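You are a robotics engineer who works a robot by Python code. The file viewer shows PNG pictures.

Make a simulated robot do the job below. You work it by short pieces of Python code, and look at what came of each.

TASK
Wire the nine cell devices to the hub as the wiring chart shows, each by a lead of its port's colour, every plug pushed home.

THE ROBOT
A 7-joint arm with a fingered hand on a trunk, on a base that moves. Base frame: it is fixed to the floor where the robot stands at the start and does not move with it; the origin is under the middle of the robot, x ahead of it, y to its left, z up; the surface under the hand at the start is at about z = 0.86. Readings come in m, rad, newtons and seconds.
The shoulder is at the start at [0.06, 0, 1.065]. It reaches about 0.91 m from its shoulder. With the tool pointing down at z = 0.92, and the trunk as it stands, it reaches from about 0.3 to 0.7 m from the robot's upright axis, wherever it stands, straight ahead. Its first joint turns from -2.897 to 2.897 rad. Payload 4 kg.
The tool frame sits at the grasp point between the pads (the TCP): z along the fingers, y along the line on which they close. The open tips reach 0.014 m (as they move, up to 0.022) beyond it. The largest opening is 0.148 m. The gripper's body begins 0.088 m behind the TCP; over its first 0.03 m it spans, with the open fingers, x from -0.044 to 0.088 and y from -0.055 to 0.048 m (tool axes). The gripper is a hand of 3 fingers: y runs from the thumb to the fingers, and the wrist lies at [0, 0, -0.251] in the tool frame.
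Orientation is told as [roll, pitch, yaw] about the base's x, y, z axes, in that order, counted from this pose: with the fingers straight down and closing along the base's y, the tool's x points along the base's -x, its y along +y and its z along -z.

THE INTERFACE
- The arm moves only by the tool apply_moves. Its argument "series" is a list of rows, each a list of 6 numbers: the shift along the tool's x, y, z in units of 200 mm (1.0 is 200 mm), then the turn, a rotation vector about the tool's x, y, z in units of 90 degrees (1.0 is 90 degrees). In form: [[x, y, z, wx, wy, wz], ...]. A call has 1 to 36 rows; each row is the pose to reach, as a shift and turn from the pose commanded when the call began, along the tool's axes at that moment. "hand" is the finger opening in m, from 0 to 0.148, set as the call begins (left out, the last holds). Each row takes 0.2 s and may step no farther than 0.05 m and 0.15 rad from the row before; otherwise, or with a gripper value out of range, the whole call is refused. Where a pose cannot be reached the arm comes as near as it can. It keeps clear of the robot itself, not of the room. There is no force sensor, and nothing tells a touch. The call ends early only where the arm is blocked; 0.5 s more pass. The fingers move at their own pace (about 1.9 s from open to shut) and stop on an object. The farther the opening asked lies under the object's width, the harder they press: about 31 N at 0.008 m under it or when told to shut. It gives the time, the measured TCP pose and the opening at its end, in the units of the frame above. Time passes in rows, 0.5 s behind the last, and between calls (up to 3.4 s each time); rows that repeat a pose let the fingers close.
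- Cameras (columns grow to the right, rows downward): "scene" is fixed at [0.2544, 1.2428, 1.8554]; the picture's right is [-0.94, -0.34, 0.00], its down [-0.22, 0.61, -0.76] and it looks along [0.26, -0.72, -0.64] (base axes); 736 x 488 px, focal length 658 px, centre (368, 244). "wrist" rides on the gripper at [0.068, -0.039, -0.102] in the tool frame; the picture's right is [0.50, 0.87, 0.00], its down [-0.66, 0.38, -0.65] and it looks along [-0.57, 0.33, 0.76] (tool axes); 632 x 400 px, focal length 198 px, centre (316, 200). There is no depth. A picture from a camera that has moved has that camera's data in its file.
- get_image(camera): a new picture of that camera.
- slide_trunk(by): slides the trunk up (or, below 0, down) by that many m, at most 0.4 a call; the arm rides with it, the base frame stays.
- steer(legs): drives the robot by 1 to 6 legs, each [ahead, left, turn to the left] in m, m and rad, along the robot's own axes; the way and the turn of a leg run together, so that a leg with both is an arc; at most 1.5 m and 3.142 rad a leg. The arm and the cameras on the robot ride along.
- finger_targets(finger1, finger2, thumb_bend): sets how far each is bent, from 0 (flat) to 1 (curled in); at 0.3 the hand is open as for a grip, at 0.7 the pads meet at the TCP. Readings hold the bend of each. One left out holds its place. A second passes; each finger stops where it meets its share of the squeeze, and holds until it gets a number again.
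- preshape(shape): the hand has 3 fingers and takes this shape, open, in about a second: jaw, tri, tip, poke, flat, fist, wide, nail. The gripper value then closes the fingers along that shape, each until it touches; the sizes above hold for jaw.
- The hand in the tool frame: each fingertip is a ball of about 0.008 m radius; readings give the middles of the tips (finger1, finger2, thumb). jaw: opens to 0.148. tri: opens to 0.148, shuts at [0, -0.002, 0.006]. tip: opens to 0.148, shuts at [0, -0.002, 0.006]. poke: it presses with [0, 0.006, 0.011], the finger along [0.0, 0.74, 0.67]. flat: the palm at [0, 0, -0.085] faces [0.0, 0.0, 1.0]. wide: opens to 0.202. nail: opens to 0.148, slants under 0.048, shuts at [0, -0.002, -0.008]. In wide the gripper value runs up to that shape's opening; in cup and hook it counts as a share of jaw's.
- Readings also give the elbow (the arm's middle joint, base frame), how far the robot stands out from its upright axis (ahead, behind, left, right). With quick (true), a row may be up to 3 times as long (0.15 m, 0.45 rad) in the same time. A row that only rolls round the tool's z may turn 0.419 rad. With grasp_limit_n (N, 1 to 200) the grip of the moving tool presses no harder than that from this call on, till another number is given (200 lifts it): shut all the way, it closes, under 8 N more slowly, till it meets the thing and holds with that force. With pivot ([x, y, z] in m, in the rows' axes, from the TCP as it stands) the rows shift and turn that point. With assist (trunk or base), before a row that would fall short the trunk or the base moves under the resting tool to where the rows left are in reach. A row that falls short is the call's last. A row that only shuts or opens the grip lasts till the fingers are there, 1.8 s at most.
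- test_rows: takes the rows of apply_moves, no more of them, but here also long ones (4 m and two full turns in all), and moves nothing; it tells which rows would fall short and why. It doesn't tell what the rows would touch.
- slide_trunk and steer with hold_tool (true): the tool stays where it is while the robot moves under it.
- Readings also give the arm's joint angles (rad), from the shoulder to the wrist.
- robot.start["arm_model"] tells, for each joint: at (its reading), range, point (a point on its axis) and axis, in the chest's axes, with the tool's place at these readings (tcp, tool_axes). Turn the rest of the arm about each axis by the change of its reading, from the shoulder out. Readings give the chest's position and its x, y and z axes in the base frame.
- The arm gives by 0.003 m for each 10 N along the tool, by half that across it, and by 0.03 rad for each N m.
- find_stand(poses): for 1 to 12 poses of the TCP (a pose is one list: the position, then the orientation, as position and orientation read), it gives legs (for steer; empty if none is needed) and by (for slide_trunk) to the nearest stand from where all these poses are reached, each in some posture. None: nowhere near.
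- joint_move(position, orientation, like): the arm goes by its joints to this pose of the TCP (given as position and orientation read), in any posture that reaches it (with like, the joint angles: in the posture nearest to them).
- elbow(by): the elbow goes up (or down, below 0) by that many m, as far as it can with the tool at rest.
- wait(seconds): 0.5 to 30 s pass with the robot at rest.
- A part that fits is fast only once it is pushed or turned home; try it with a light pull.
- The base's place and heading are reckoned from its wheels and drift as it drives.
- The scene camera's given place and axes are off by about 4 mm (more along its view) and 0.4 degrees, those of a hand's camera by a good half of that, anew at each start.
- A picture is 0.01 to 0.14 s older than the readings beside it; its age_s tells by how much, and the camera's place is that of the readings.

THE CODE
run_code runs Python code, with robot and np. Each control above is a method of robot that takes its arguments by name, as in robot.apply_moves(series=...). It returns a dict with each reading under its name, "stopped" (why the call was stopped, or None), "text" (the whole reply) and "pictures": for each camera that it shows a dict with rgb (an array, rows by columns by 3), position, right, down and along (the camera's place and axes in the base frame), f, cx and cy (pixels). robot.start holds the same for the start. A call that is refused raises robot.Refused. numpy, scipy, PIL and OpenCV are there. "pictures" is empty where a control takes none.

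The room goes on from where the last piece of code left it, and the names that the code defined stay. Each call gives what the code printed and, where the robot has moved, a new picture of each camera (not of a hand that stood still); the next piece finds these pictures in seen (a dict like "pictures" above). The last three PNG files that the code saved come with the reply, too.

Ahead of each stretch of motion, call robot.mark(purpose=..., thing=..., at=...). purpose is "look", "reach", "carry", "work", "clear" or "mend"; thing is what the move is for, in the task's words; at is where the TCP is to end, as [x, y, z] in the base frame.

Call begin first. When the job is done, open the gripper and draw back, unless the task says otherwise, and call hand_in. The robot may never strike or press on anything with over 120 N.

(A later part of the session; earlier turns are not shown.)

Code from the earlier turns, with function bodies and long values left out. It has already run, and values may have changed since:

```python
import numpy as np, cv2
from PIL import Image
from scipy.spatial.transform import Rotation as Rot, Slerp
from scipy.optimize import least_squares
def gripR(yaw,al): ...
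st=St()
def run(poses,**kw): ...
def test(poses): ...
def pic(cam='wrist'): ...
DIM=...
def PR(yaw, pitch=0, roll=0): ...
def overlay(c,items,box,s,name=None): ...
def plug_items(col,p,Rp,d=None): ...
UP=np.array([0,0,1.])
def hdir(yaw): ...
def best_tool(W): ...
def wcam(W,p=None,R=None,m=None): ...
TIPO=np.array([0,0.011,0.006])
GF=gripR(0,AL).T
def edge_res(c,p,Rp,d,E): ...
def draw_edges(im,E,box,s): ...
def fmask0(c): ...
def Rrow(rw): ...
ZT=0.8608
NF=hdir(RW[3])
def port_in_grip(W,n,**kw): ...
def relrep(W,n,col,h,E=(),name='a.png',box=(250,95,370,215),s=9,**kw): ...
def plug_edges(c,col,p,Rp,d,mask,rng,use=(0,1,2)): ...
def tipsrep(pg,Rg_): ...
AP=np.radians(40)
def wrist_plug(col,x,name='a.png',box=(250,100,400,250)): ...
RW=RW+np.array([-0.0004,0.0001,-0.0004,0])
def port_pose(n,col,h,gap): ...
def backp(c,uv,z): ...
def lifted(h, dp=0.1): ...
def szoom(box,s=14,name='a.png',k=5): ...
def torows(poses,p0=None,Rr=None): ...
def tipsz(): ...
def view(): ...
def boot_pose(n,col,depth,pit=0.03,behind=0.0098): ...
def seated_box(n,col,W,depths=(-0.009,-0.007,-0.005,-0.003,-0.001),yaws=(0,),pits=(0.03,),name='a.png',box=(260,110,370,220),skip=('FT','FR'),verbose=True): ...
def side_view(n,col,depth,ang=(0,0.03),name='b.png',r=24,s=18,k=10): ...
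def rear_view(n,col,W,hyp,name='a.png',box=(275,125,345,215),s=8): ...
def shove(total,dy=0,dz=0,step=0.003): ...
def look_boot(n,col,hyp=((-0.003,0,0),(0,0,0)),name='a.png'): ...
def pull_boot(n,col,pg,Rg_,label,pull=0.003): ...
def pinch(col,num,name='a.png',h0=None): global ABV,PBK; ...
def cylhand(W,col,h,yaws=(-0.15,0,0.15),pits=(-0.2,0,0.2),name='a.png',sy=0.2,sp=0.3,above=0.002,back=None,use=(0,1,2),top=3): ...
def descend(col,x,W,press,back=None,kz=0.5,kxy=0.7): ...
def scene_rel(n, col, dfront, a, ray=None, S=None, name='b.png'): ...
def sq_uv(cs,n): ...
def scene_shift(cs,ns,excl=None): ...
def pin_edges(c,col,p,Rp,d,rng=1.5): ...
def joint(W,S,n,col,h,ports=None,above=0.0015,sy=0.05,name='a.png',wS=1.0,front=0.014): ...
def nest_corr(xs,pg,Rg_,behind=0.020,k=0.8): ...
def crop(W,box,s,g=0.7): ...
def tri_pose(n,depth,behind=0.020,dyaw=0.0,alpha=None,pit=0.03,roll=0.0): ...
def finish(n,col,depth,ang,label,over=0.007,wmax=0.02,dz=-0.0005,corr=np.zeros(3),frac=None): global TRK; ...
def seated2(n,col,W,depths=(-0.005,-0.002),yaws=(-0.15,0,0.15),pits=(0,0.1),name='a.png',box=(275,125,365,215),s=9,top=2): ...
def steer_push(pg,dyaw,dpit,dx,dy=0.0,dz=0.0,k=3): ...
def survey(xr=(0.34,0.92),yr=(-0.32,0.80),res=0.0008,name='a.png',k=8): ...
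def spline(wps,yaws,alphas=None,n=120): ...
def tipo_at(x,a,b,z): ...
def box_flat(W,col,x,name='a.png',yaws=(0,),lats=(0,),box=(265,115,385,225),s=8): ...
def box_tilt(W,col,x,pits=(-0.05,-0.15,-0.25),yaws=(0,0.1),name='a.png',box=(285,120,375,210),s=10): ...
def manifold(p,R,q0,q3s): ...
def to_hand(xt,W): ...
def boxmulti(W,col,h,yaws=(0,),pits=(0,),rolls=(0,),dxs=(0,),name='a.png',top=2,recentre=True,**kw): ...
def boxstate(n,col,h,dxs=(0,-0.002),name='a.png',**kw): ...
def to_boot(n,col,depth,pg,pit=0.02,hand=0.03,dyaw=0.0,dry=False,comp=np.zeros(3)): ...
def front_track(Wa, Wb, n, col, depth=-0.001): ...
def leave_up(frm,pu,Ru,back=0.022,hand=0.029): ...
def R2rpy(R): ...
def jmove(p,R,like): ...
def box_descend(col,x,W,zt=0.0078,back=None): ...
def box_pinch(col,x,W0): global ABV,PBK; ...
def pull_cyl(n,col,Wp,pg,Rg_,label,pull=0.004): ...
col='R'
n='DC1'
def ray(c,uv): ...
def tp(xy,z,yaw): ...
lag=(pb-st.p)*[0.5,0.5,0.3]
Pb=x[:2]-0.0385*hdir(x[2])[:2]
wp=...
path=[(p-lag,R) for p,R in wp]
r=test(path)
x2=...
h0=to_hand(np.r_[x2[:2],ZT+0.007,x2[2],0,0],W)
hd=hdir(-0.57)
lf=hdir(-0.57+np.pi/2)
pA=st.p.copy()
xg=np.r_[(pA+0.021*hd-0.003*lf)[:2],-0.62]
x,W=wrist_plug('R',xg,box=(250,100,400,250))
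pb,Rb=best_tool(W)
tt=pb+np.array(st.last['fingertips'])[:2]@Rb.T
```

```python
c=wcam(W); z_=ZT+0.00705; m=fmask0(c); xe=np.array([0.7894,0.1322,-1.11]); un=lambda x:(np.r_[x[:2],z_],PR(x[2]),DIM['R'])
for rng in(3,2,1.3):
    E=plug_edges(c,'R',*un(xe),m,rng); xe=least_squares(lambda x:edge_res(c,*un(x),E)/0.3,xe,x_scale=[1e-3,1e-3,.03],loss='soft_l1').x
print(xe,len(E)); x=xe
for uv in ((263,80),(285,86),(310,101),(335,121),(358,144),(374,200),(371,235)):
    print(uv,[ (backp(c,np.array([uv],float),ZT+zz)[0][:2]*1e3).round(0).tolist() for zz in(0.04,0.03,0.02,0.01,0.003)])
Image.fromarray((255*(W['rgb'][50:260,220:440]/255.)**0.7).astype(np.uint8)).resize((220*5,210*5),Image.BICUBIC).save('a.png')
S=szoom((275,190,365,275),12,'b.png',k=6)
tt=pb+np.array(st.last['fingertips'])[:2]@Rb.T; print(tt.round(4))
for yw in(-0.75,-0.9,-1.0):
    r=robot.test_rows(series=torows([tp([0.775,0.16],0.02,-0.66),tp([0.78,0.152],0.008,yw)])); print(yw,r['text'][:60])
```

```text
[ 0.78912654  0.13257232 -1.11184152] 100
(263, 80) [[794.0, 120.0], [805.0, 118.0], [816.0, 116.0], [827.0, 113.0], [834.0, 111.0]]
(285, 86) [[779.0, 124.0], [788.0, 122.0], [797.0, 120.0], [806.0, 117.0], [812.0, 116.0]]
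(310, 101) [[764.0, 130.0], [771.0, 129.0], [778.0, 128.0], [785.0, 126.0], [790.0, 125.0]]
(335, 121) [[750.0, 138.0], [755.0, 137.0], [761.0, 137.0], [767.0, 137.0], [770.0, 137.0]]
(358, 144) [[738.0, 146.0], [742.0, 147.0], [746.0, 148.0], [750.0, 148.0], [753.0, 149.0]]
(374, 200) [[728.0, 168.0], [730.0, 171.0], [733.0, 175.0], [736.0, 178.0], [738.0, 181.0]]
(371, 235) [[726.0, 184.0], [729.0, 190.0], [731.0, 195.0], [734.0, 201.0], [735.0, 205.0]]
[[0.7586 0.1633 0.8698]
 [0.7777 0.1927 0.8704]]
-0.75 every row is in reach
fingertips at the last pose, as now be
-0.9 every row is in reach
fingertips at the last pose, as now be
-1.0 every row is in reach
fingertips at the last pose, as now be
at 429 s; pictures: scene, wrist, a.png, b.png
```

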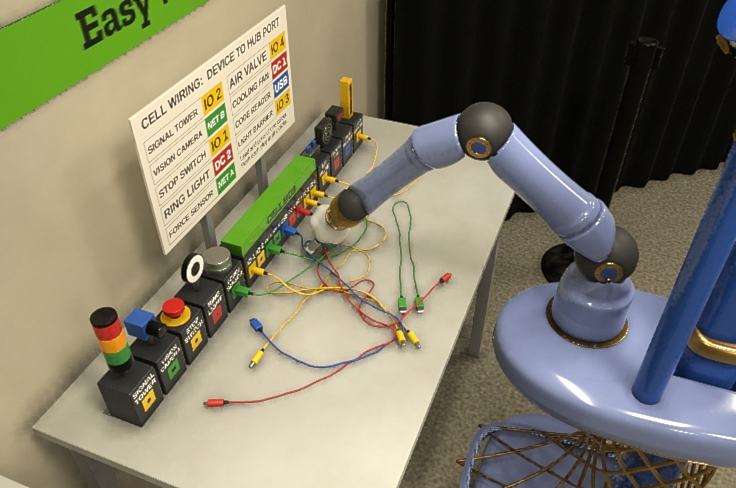

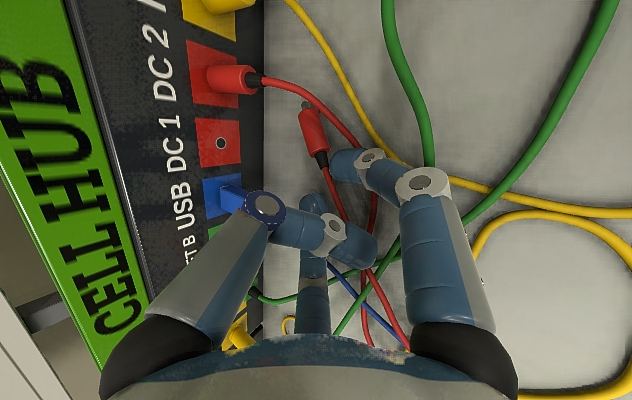

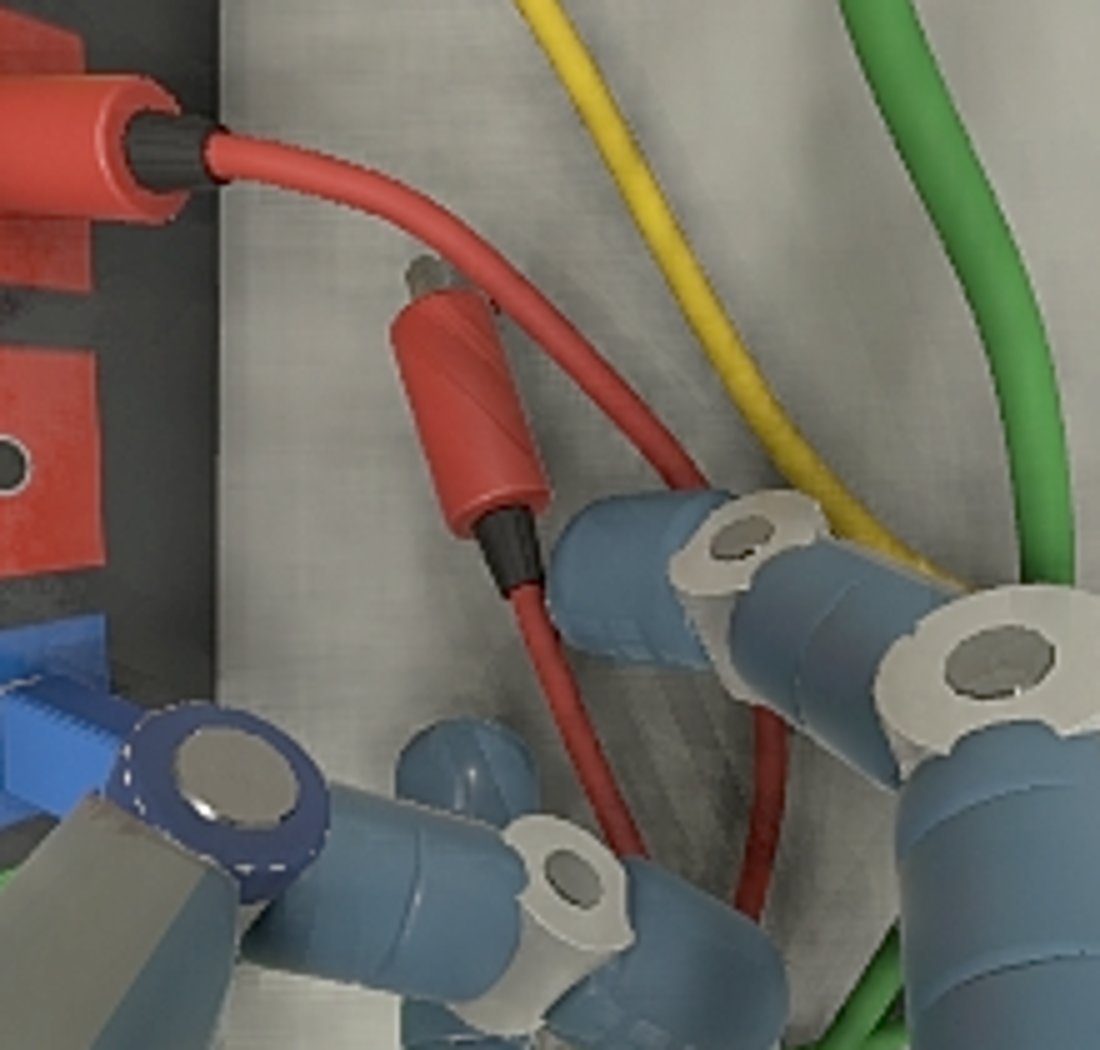

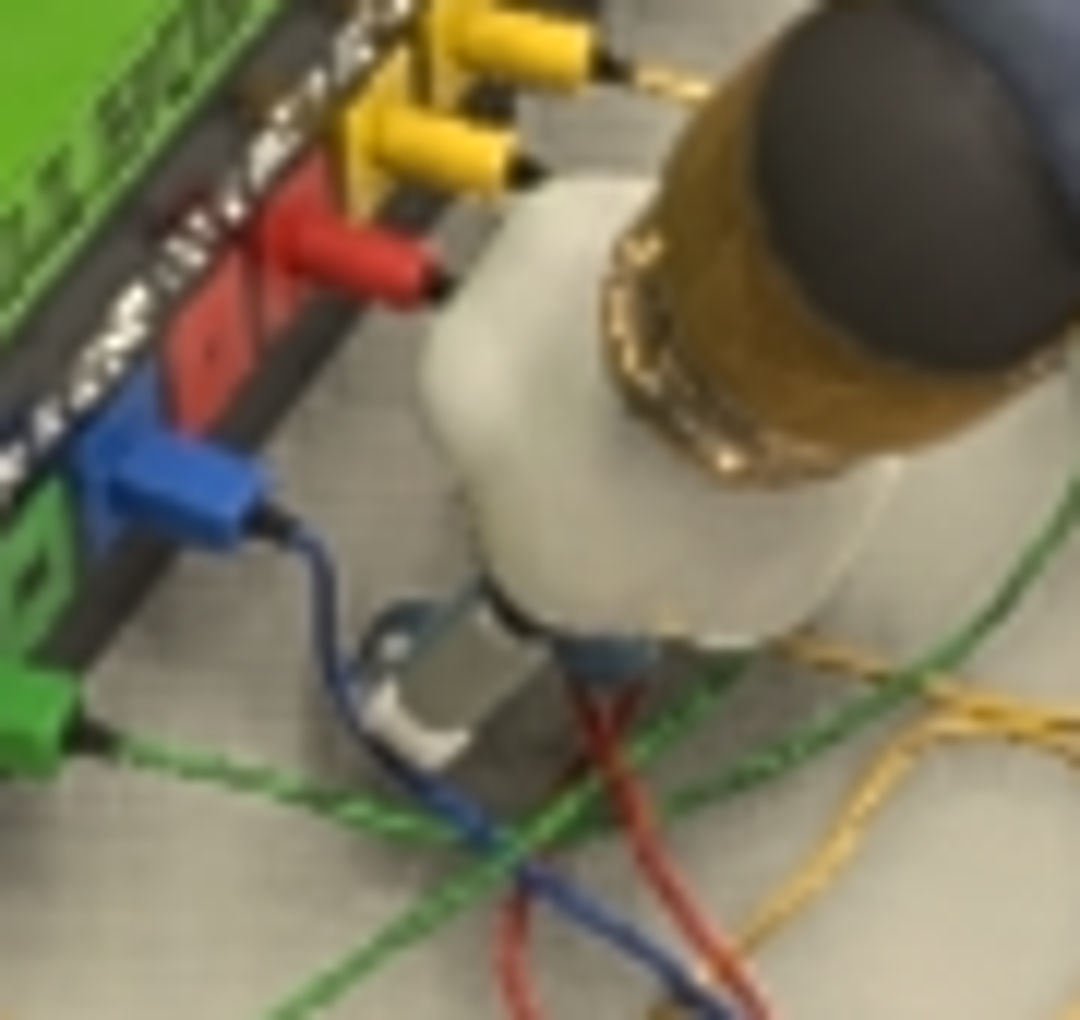

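```python
Pb=x[:2]-0.023*hdir(x[2])[:2]; pb,Rb=best_tool(W); lag=(pb-st.p)*[0.5,0.5,0.0]; c0=(st.p+st.R@TIPO)[:2]
wp=[tp(c0+(Pb-c0)*0.3-[0.002,0.001],0.0115,-0.65),tp(c0+(Pb-c0)*0.7-[0.0015,0.001],0.0115,-0.75),tp(Pb,0.009,-0.80),tp(Pb,0.005,-0.80),tp(Pb,0.0042,-0.80)]
path=[(p-lag,R) for p,R in wp]
robot.mark(purpose='mend',thing='fallen red plug for hub port DC 1',at=path[-1][0].tolist())
run(path); tipsz(); W=view(); c=wcam(W); m=fmask0(c); xe=x.copy()
for rng in(4,3,2,1.3):
    E=plug_edges(c,'R',*un(xe),m,rng); xe=least_squares(lambda x:edge_res(c,*un(x),E)/0.3,xe,x_scale=[1e-3,1e-3,.03],loss='soft_l1').x
box=(250,100,400,250); Image.fromarray(draw_edges(overlay(c,plug_items('R',*un(xe)),box,6),E,box,6)).save('a.png')
pb,Rb=best_tool(W); tt=pb+np.array(st.last['fingertips'])[:2]@Rb.T; print(xe,(((tt-np.r_[xe[:2],ZT])@PR(xe[2]))*1e3).round(1),'hand z',(pb[2]-ZT)*1e3,(st.p[2]-ZT)*1e3)
```

```text
t 430.2 rows 5 err mm [-1.   0.7  3. ] rad [ 0.003 -0.003  0.004] q [-0.127, 0.792, -0.117, 1.573, 2.131, -0.503, 1.696] 
tips [[-3.5, -17.4, -10.2], [-3.2, 19.0, -10.5]] above table [8.5 8.4] [0.63, 0.63, 1.0]
[ 0.79225217  0.12958671 -1.11039167] [[-21.2 -18.6   8.3]
 [-32.2  16.1   8.1]] hand z 18.653255954104054 15.866930365265763
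at 430 s; pictures: scene, wrist, a.png
```

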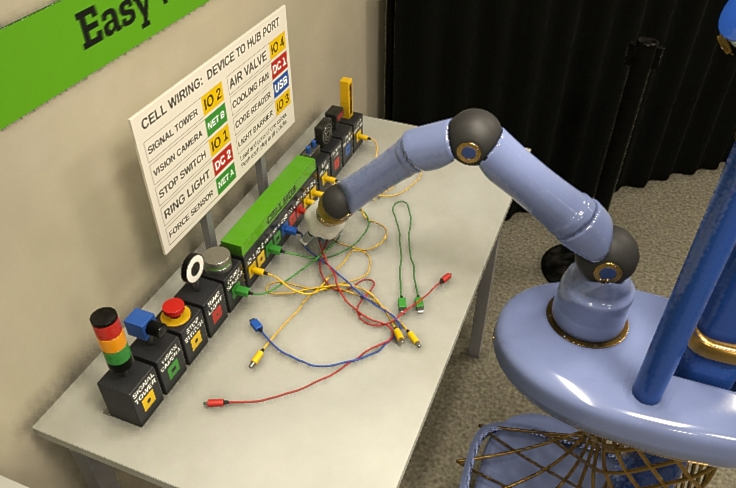

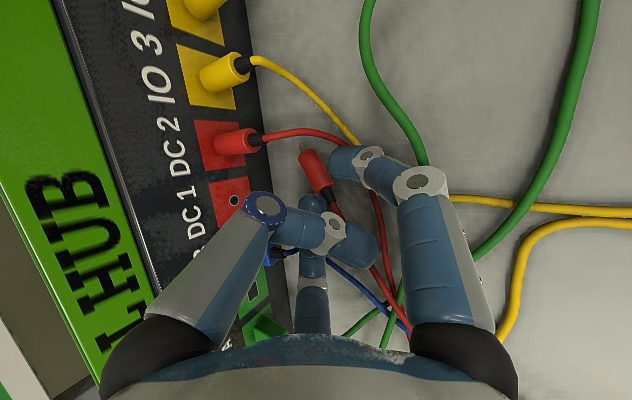

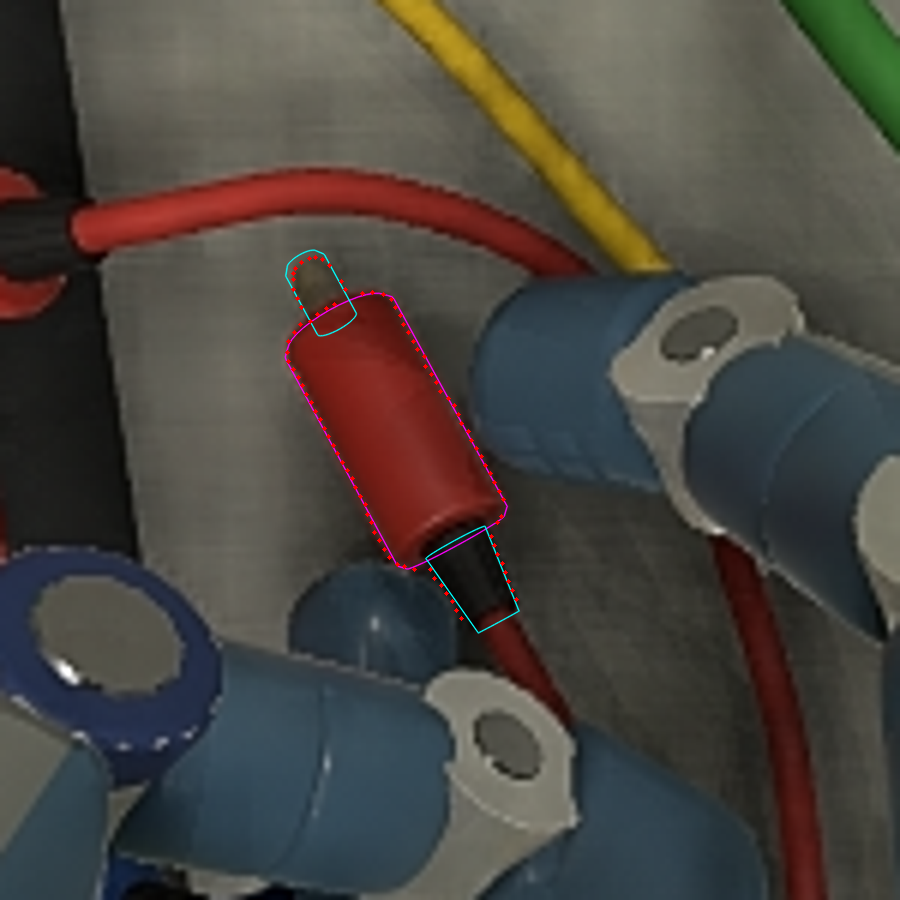

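```python
x=xe; Pb=x[:2]-0.0215*hdir(x[2])[:2]-0.0005*hdir(x[2]+np.pi/2)[:2]; c0=(st.p+st.R@TIPO)[:2]; lag=np.array([-0.0007,0.0005,0])
wp=[tp(c0+(Pb-c0)*0.4,0.009,-0.84),tp(Pb,0.009,-0.88),tp(Pb,0.005,-0.88),tp(Pb,0.0038,-0.88)]
run([(p-lag,R) for p,R in wp]); tipsz(); W=view(); c=wcam(W); m=fmask0(c); xe=x.copy()
for rng in(4,3,2,1.3):
    E=plug_edges(c,'R',*un(xe),m,rng); xe=least_squares(lambda x:edge_res(c,*un(x),E)/0.3,xe,x_scale=[1e-3,1e-3,.03],loss='soft_l1').x
Image.fromarray(draw_edges(overlay(c,plug_items('R',*un(xe)),box,6),E,box,6)).save('b.png')
pb,Rb=best_tool(W); tt=pb+np.array(st.last['fingertips'])[:2]@Rb.T; q=(tt-np.r_[xe[:2],ZT])@PR(xe[2]); print(xe,(q*1e3).round(1),'hand z',(pb[2]-ZT)*1e3,(st.p[2]-ZT)*1e3)
if q[1,0]>-0.0285 and pb[2]-ZT<0.0198:
    h0=to_hand(np.r_[xe[:2],ZT+0.007,xe[2],0,0],W); st.last=robot.finger_targets(finger1=0.9,finger2=0.9); tipsz()
    W=view(); h,E=cylhand(W,col,h0,yaws=(0.1,0.2),pits=(0,),back=0.022,above=0.001)
```

```text
t 431.6 rows 4 err mm [-2.5  2.   2.4] rad [0.003 0.001 0.002] q [-0.119, 0.827, -0.098, 1.499, 2.187, -0.59, 1.693] 
tips [[-3.5, -17.4, -10.2], [-4.5, 14.4, -10.6]] above table [7.6 7.1] [0.64, 0.65, 1.0]
[ 0.79079189  0.12964548 -1.10844951] [[-17.2 -16.6   7.5]
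 [-25.5  14.1   7. ]] hand z 17.81896889700785 15.466930365265807
tips [[-0.8, -12.4, -5.7], [-0.8, 12.4, -8.7]] above table [10.3  7.3] [0.68, 0.67, 1.0]
in hand 53.7 77 [ 19.8   0.1 -10.2] [-0.019 -0.204] sd [0.3 0.4 0.6] [0.016 0.022] pinch [-20.7  -0.5  -1.3]
in hand 50.3 77 [ 19.9   0.4 -10.5] [-0.012 -0.214] sd [0.3 0.4 0.6] [0.016 0.023] pinch [-20.9  -0.6  -1.2]
at 433 s; pictures: scene, wrist, b.png, a.png
```

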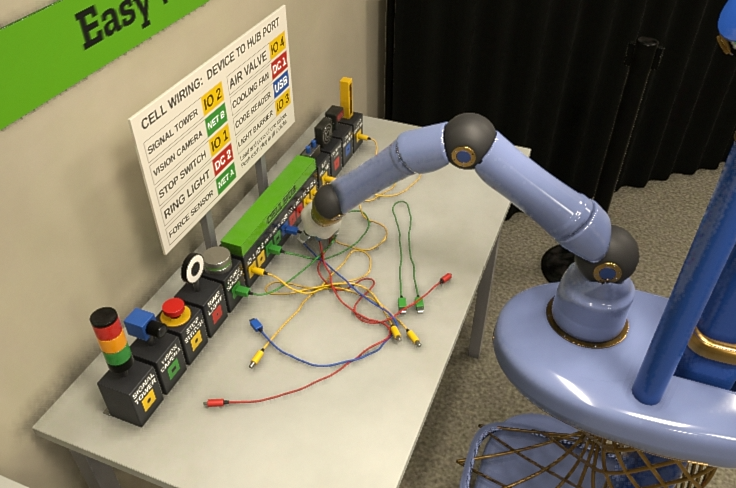

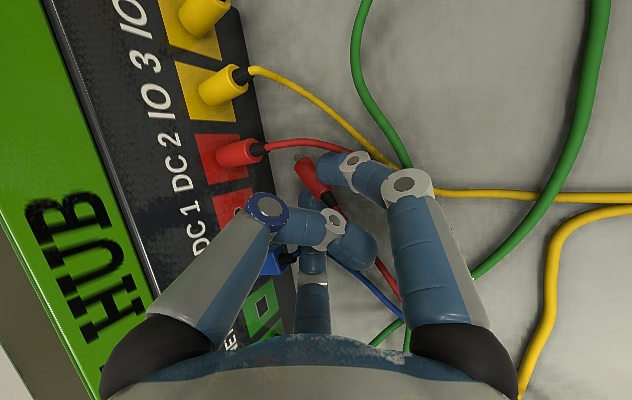

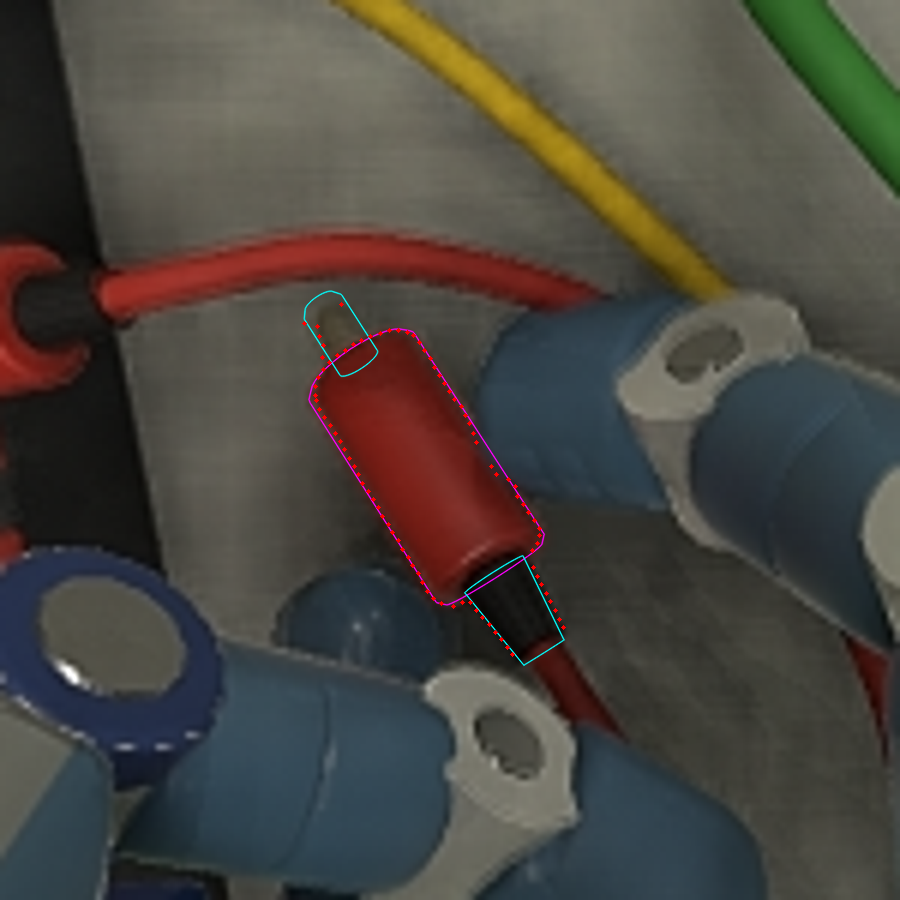

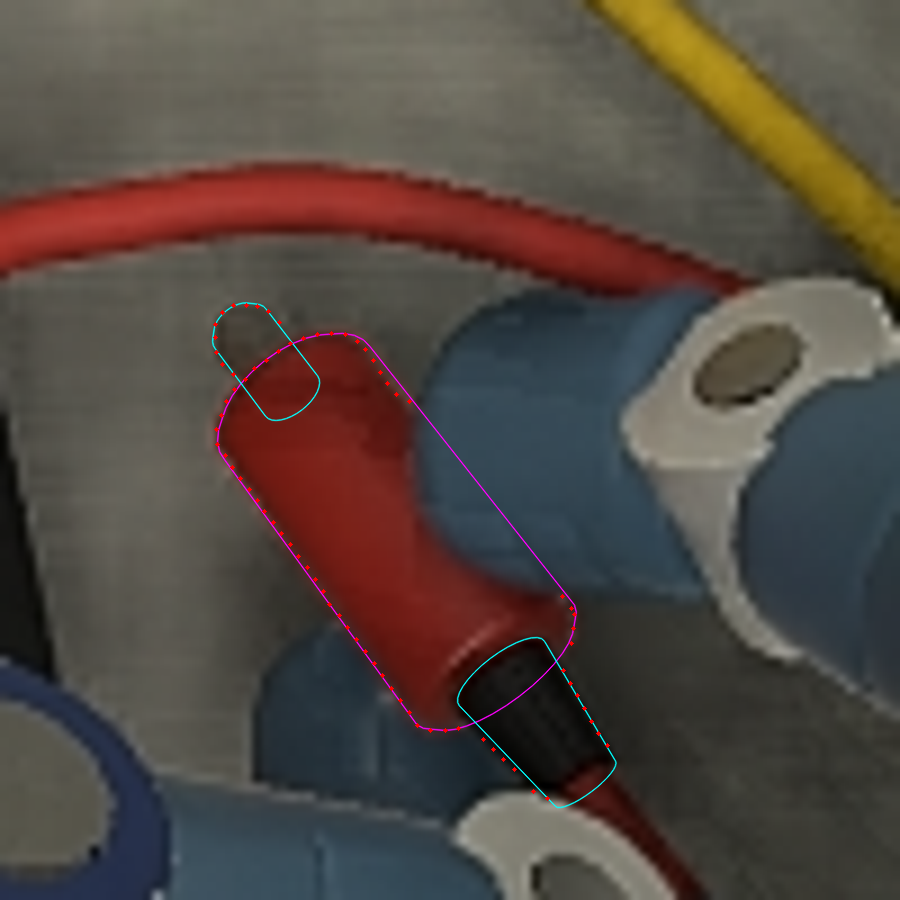

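```python
tg=np.array([-0.0008,0,-0.0072])   # the pinch point in the grip frame
def pp(xy,z,yaw,dp):
    R=gripR(yaw,AP-dp); return np.r_[xy,ZT+z]-R@GF@tg,R
pb,Rb=best_tool(W); P0=pb+Rb@GF@tg; print(P0,P0[2]-ZT)
hl=lifted(h,0.26); print(hl.round(4))
p1,R1=port_pose(n,col,hl,0.014); P1=p1+R1@GF@tg; print(P1)
path=[pp(P0[:2]+[-0.003,0.002],0.0098,-0.76,0.03),pp(P0[:2]+[-0.006,0.004],0.0105,-0.63,0.09),pp(P0[:2]+[-0.008,0.005],0.0105,-0.51,0.17),pp(P0[:2]+[-0.009,0.006],0.0105,-0.40,0.26),
      pp([0.772,0.156],0.015,-0.28,0.26),pp([0.773,0.157],0.026,-0.16,0.2),pp([0.778,0.158],0.037,-0.06,0.12),(p1-0.006*NF,R1),(p1-0.0015*NF,R1),(p1,R1)]
r=test(path+[(p1+0.02*NF,R1)]); print([round(Rot.from_matrix(a_[1].T@b_[1]).magnitude(),3) for a_,b_ in zip([(st.p,st.R)]+path[:-1],path)])
if 'every row is in reach' in r['text']:
    robot.mark(purpose='carry',thing='red plug to hub port DC 1',at=p1.tolist())
    run(path); tipsz(); PBK=0.0207
    W=view(); h,E=cylhand(W,col,hl,above=0.0); S=pic('scene'); h,d,a=joint(W,S,n,col,h,wS=0,above=0.0)
```

```text
[0.78501337 0.14664009 0.8697418 ] 0.008941797444339539
[ 0.0202  0.0001 -0.0045 -0.0187  0.0557  0.    ]
[0.79285906 0.15719356 0.89978234]
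every row is in reach
fingertips at the last pose, as now bent (base frame): [[0.813, 0.145, 0.901], [0.813, 0.17, 0.898], [0.769, 0.157, 0.923]]
[0.124, 0.143, 0.144, 0.142, 0.12, 0.134, 0.128, 0.051, 0.0, 0.0]
t 435.5 rows 10 err mm [-0.4  0.2 -0. ] rad [ 0.003  0.004 -0.004] q [0.55, 0.766, 0.562, 1.606, 2.309, -0.339, 0.501] 
tips [[-0.6, -10.9, -7.2], [0.1, 13.4, -6.0]] above table [38.9 40.2] [0.68, 0.67, 1.0]
in hand 44.4 71 [ 20.4  -1.9 -10.2] [-0.161 -0.21 ] sd [0.3 0.6 0.8] [0.035 0.048] pinch [-21.1  -0.2  -0.8]
in hand 44.4 71 [ 20.4  -1.9 -10.2] [-0.162 -0.209] sd [0.3 0.6 0.8] [0.035 0.048] pinch [-21.1  -0.2  -0.8]
in hand 44.3 71 [ 20.4  -1.9 -10.2] [-0.161 -0.21 ] sd [0.3 0.6 0.8] [0.035 0.048] pinch [-21.1  -0.2  -0.8]
joint [20.3 -2.4 -9.4] [-0.172 -0.197  0.    -0.131] sd [0.3 0.4 0.7] [0.019 0.026 0.001 0.106] pinch [-21.    0.1  -1.3] scene shift px [ 0.1  -0.81  0.61] n 82 112
tip vs hole mm (in,left,up) [-14.59  -3.29  -6.95] body front [-22.65  -2.02  -4.84] yaw,pitch,roll [-0.157 -0.253 -0.006]
at 435 s; pictures: scene, wrist, a.png, b.png
```

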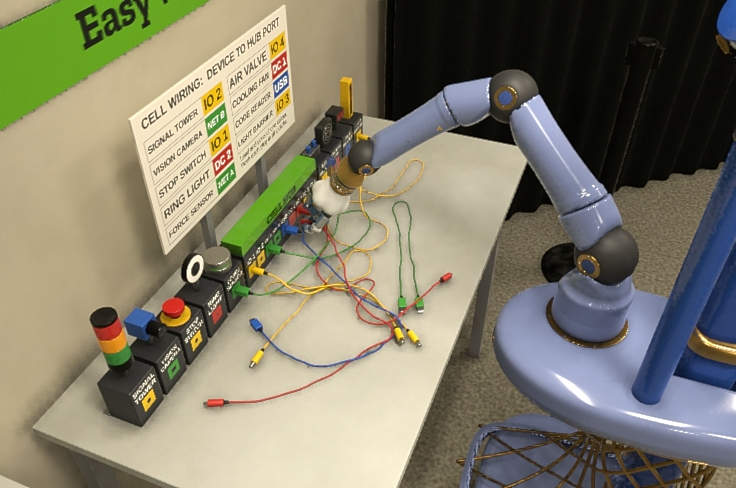

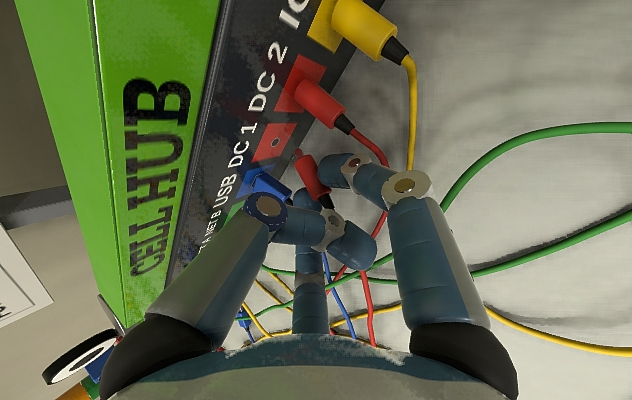

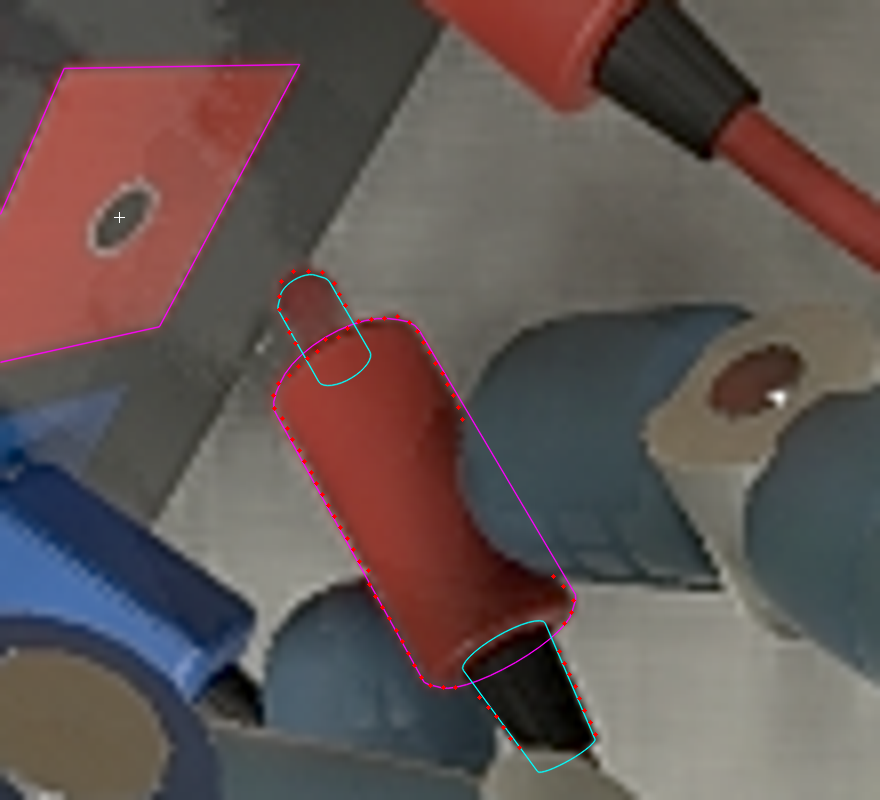

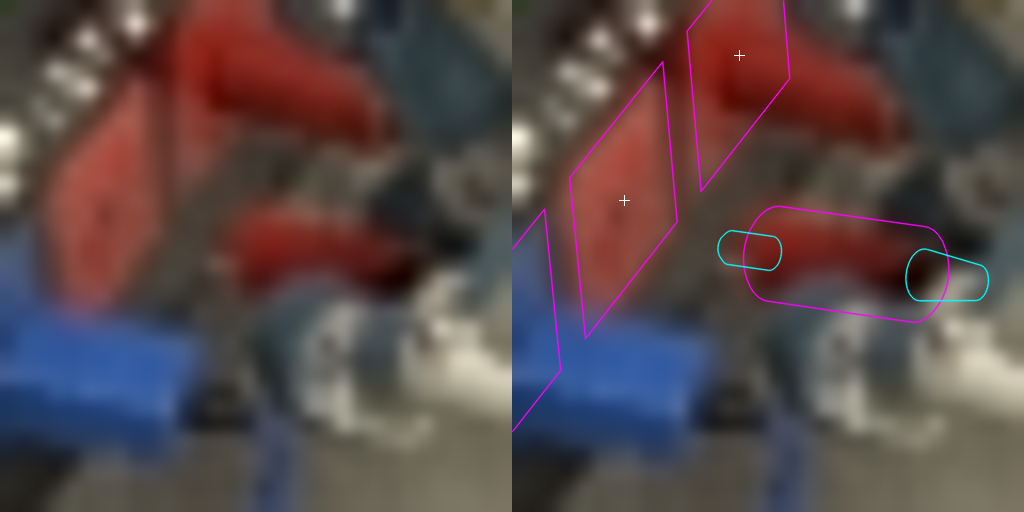

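```python
S=szoom((280,185,360,265),13,'b.png',k=8)
Image.fromarray((255*(W['rgb'][130:350,250:430]/255.)**0.7).astype(np.uint8)).resize((180*5,220*5),Image.BICUBIC).save('a.png')
```

```text
at 435 s; pictures: b.png, a.png
```

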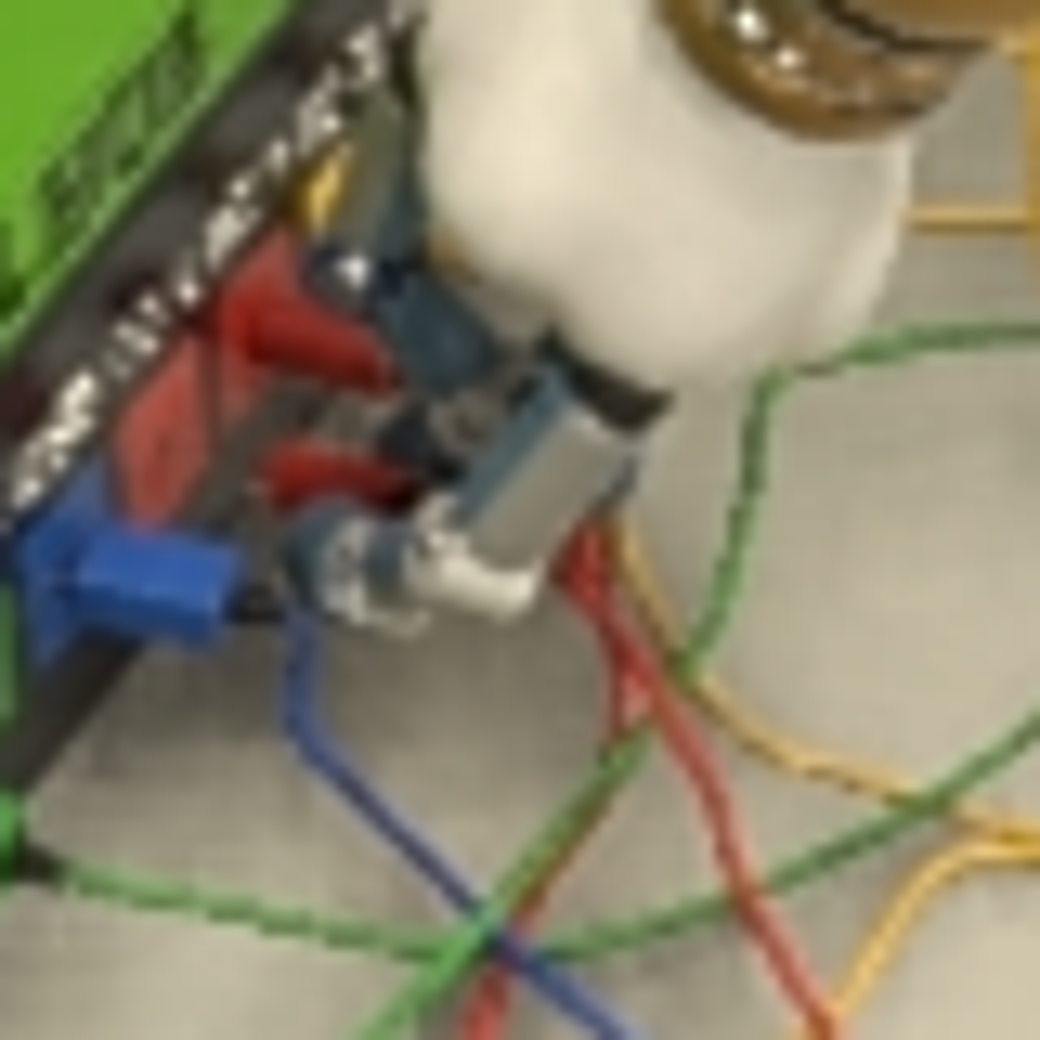

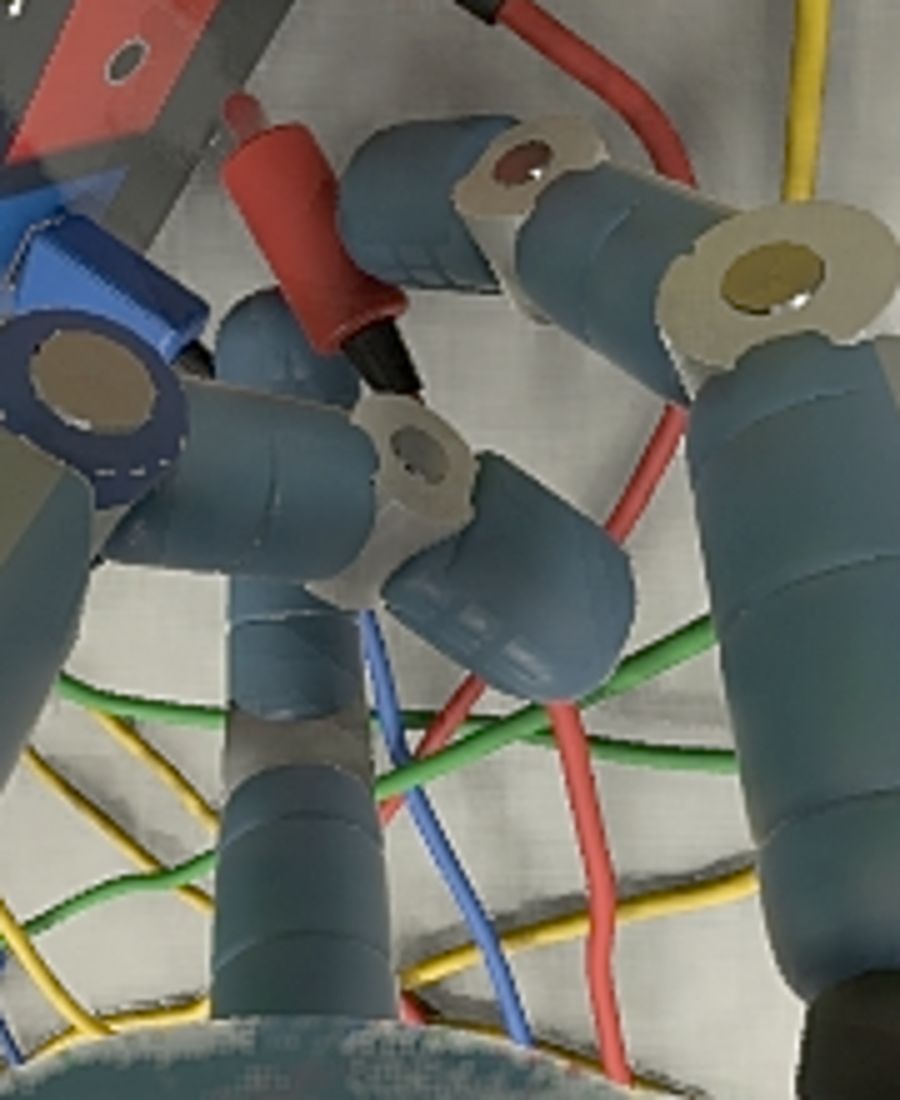

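```python
Rr_=Rrow(RW); d_=(d+np.array([-0.0146,-0.0029,-0.0076]))/2
v=np.array([-0.0022-d_[0],-d_[1],-d_[2]]); print(v)
run([(st.p+Rr_@(v*f),st.R) for f in([0.35,0.7,0.7],[0.8,1,1],[1,1,1])]); tipsz()
W=view(); h0,E=cylhand(W,col,h,yaws=(0,),pits=(0,),top=1,above=0.0); S=pic('scene'); S['rgb']=np.mean([pic('scene')['rgb'] for _ in range(6)],0).round().astype(np.uint8)
h,d,a=joint(W,S,n,col,h0,wS=0,above=0.0,sy=0.2)
```

```text
[0.01239741 0.00309676 0.00727285]
t 436.3 rows 3 err mm [ 0.6  0.7 -0.1] rad [ 0.003  0.005 -0.005] q [0.545, 0.792, 0.59, 1.543, 2.321, -0.389, 0.476] 
tips [[-0.6, -10.9, -7.2], [0.1, 13.4, -6.0]] above table [46.1 47.4] [0.68, 0.67, 1.0]
in hand 40.9 70 [20.4 -2.  -9.9] [-0.168 -0.193] sd [0.3 0.6 0.8] [0.036 0.05 ] pinch [-21.1  -0.3  -0.8]
joint [20.3 -2.9 -8.6] [-0.21  -0.141  0.    -0.138] sd [0.3 0.4 0.7] [0.021 0.029 0.001 0.105] pinch [-21.   -0.2  -0.9] scene shift px [0.34 0.09 1.19] n 85 78
tip vs hole mm (in,left,up) [-1.58 -0.81  1.63] body front [-9.68  0.8   3.29] yaw,pitch,roll [-0.197 -0.198 -0.01 ]
at 436 s; pictures: scene, wrist, a.png, b.png
```

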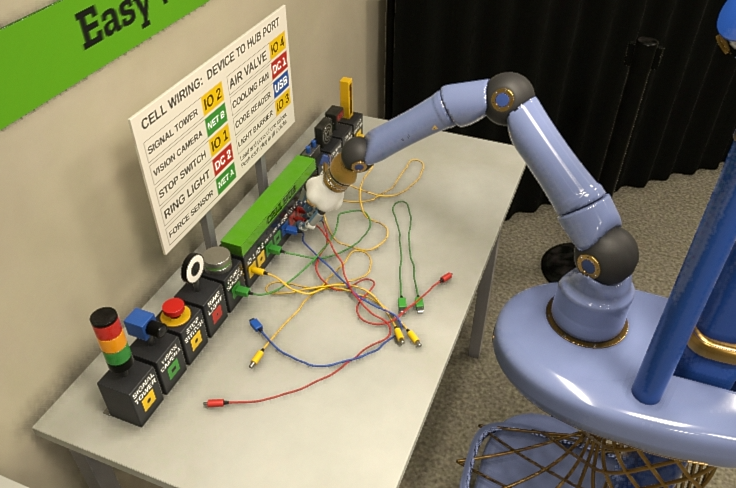

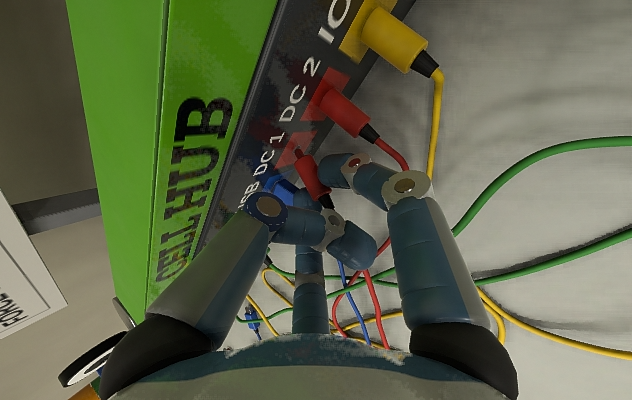

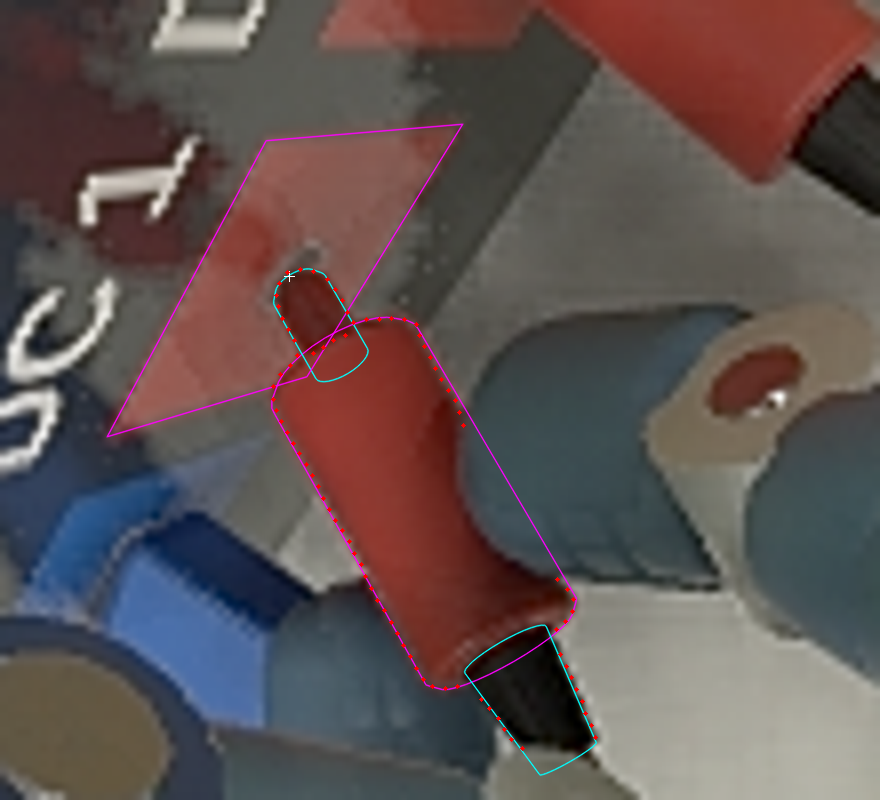

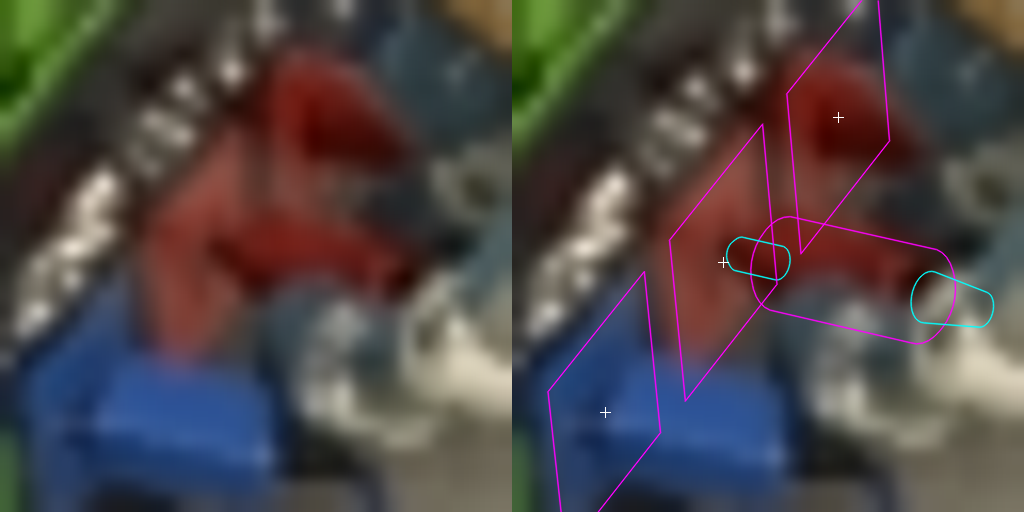

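```python
pg,Rg_,_,_=port_in_grip(W,n,verbose=False); tipsrep(pg,Rg_)
robot.mark(purpose='work',thing='push the red plug into hub port DC 1',at=(st.p+0.006*NF-0.006*UP).tolist())
run([(st.p+Rr_@np.array(v)*1e-3,st.R) for v in ([1.3,0,-0.3],[2.5,-0.2,-0.5],[2.8,-1.3,-2.0],[2.8,-2.6,-3.8])]); tipsz()
W=view(); xs,pg,Rg_=seated2(n,col,W,depths=(-0.008,-0.006),yaws=(-0.15,-0.05),pits=(-0.2,-0.1,0),top=3); tipsrep(pg,Rg_)
```

```text
tips vs port [[-30.3, -7.5, 5.9], [-29.9, 16.8, 7.1], [-74.9, 2.7, 28.9]] [0.68, 0.67, 1.0] 0.0357
t 437.7 rows 4 err mm [-1.4  1.2  0.1] rad [ 0.003  0.003 -0.003] q [0.546, 0.803, 0.59, 1.534, 2.318, -0.387, 0.469] 
tips [[-0.6, -10.9, -7.2], [0.1, 13.4, -6.0]] above table [42.5 43.8] [0.68, 0.67, 1.0]
DC1 front -7.6 yaw,pitch [-0.17  -0.116] sd 0.3 [0.026 0.037] n 74 score 43.0
DC1 front -7.6 yaw,pitch [-0.167 -0.119] sd 0.3 [0.025 0.037] n 74 score 42.9
DC1 front -7.6 yaw,pitch [-0.167 -0.119] sd 0.3 [0.026 0.037] n 73 score 42.7
tips vs port [[-28.6, -9.6, 3.2], [-28.2, 14.7, 4.4], [-73.2, 0.5, 26.2]] [0.68, 0.67, 1.0] 0.0357
at 438 s; pictures: scene, wrist, a.png
```

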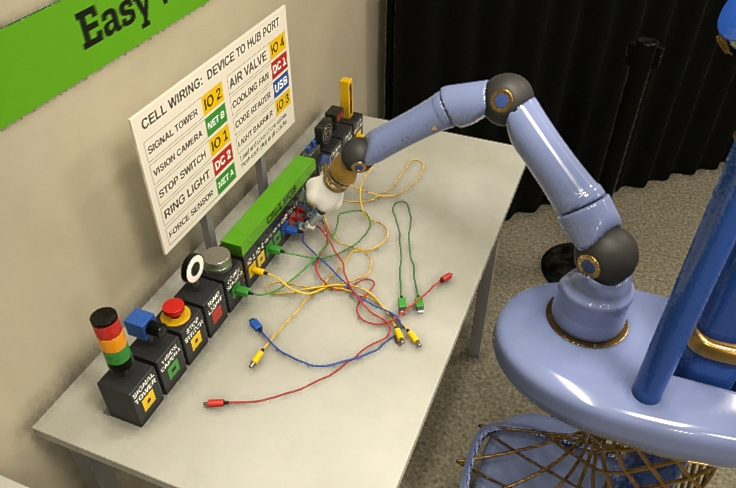

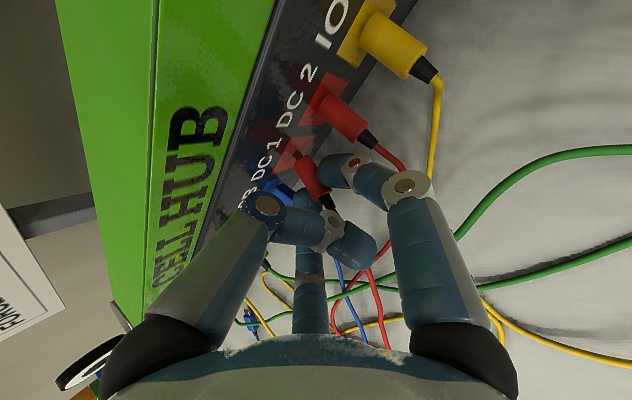

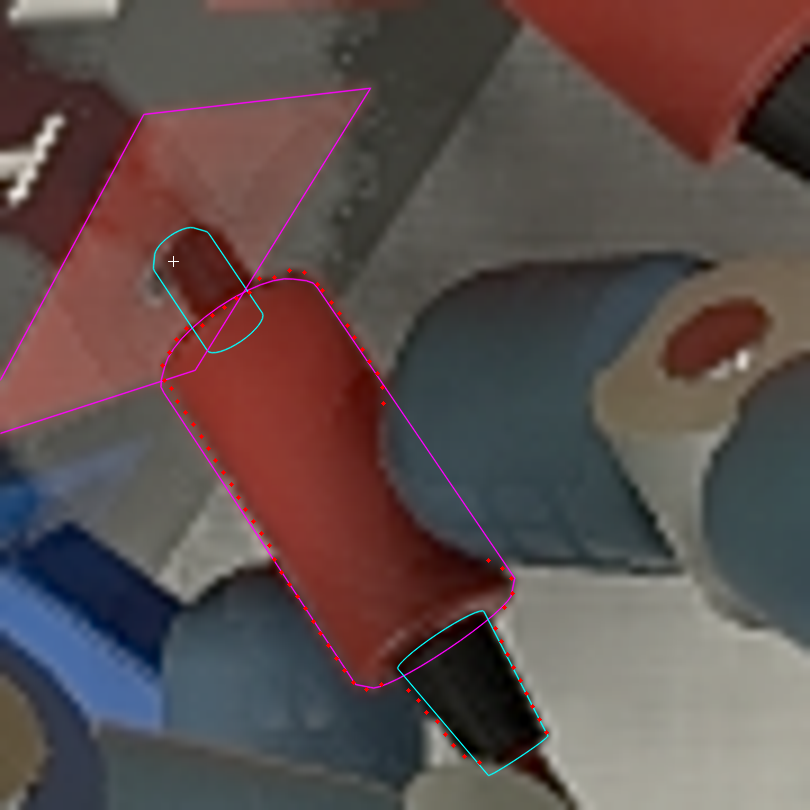

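```python
h0,E=cylhand(W,col,h,yaws=(0,),pits=(0,),top=1,above=0.0); S=pic('scene'); S['rgb']=np.mean([pic('scene')['rgb'] for _ in range(6)],0).round().astype(np.uint8)
relrep(W,n,col,h0,name=None,verbose=False)
h,d,a=joint(W,S,n,col,h0,wS=0,above=0.0,sy=0.2)
Image.fromarray((255*(W['rgb'][135:175,275:320]/255.)**0.6).astype(np.uint8)).resize((45*20,40*20),Image.BICUBIC).save('c.png')
```

```text
in hand 44.1 72 [20.4 -1.3 -9.2] [-0.136 -0.157] sd [0.3 0.6 0.9] [0.039 0.055] pinch [-21.   -0.3  -0.7]
tip vs hole mm (in,left,up) [ 0.33 -0.68 -1.81] body front [-7.83  0.32 -0.02] yaw,pitch,roll [-0.122 -0.214 -0.006]
joint [20.3 -1.9 -8.6] [-0.162 -0.133  0.    -0.109] sd [0.3 0.4 0.7] [0.02  0.028 0.001 0.106] pinch [-20.8  -0.2  -0.8] scene shift px [0.3  0.08 1.29] n 83 75
tip vs hole mm (in,left,up) [ 0.22 -1.52 -0.92] body front [-7.96 -0.3   0.67] yaw,pitch,roll [-0.148 -0.19  -0.008]
at 438 s; pictures: a.png, b.png, c.png
```

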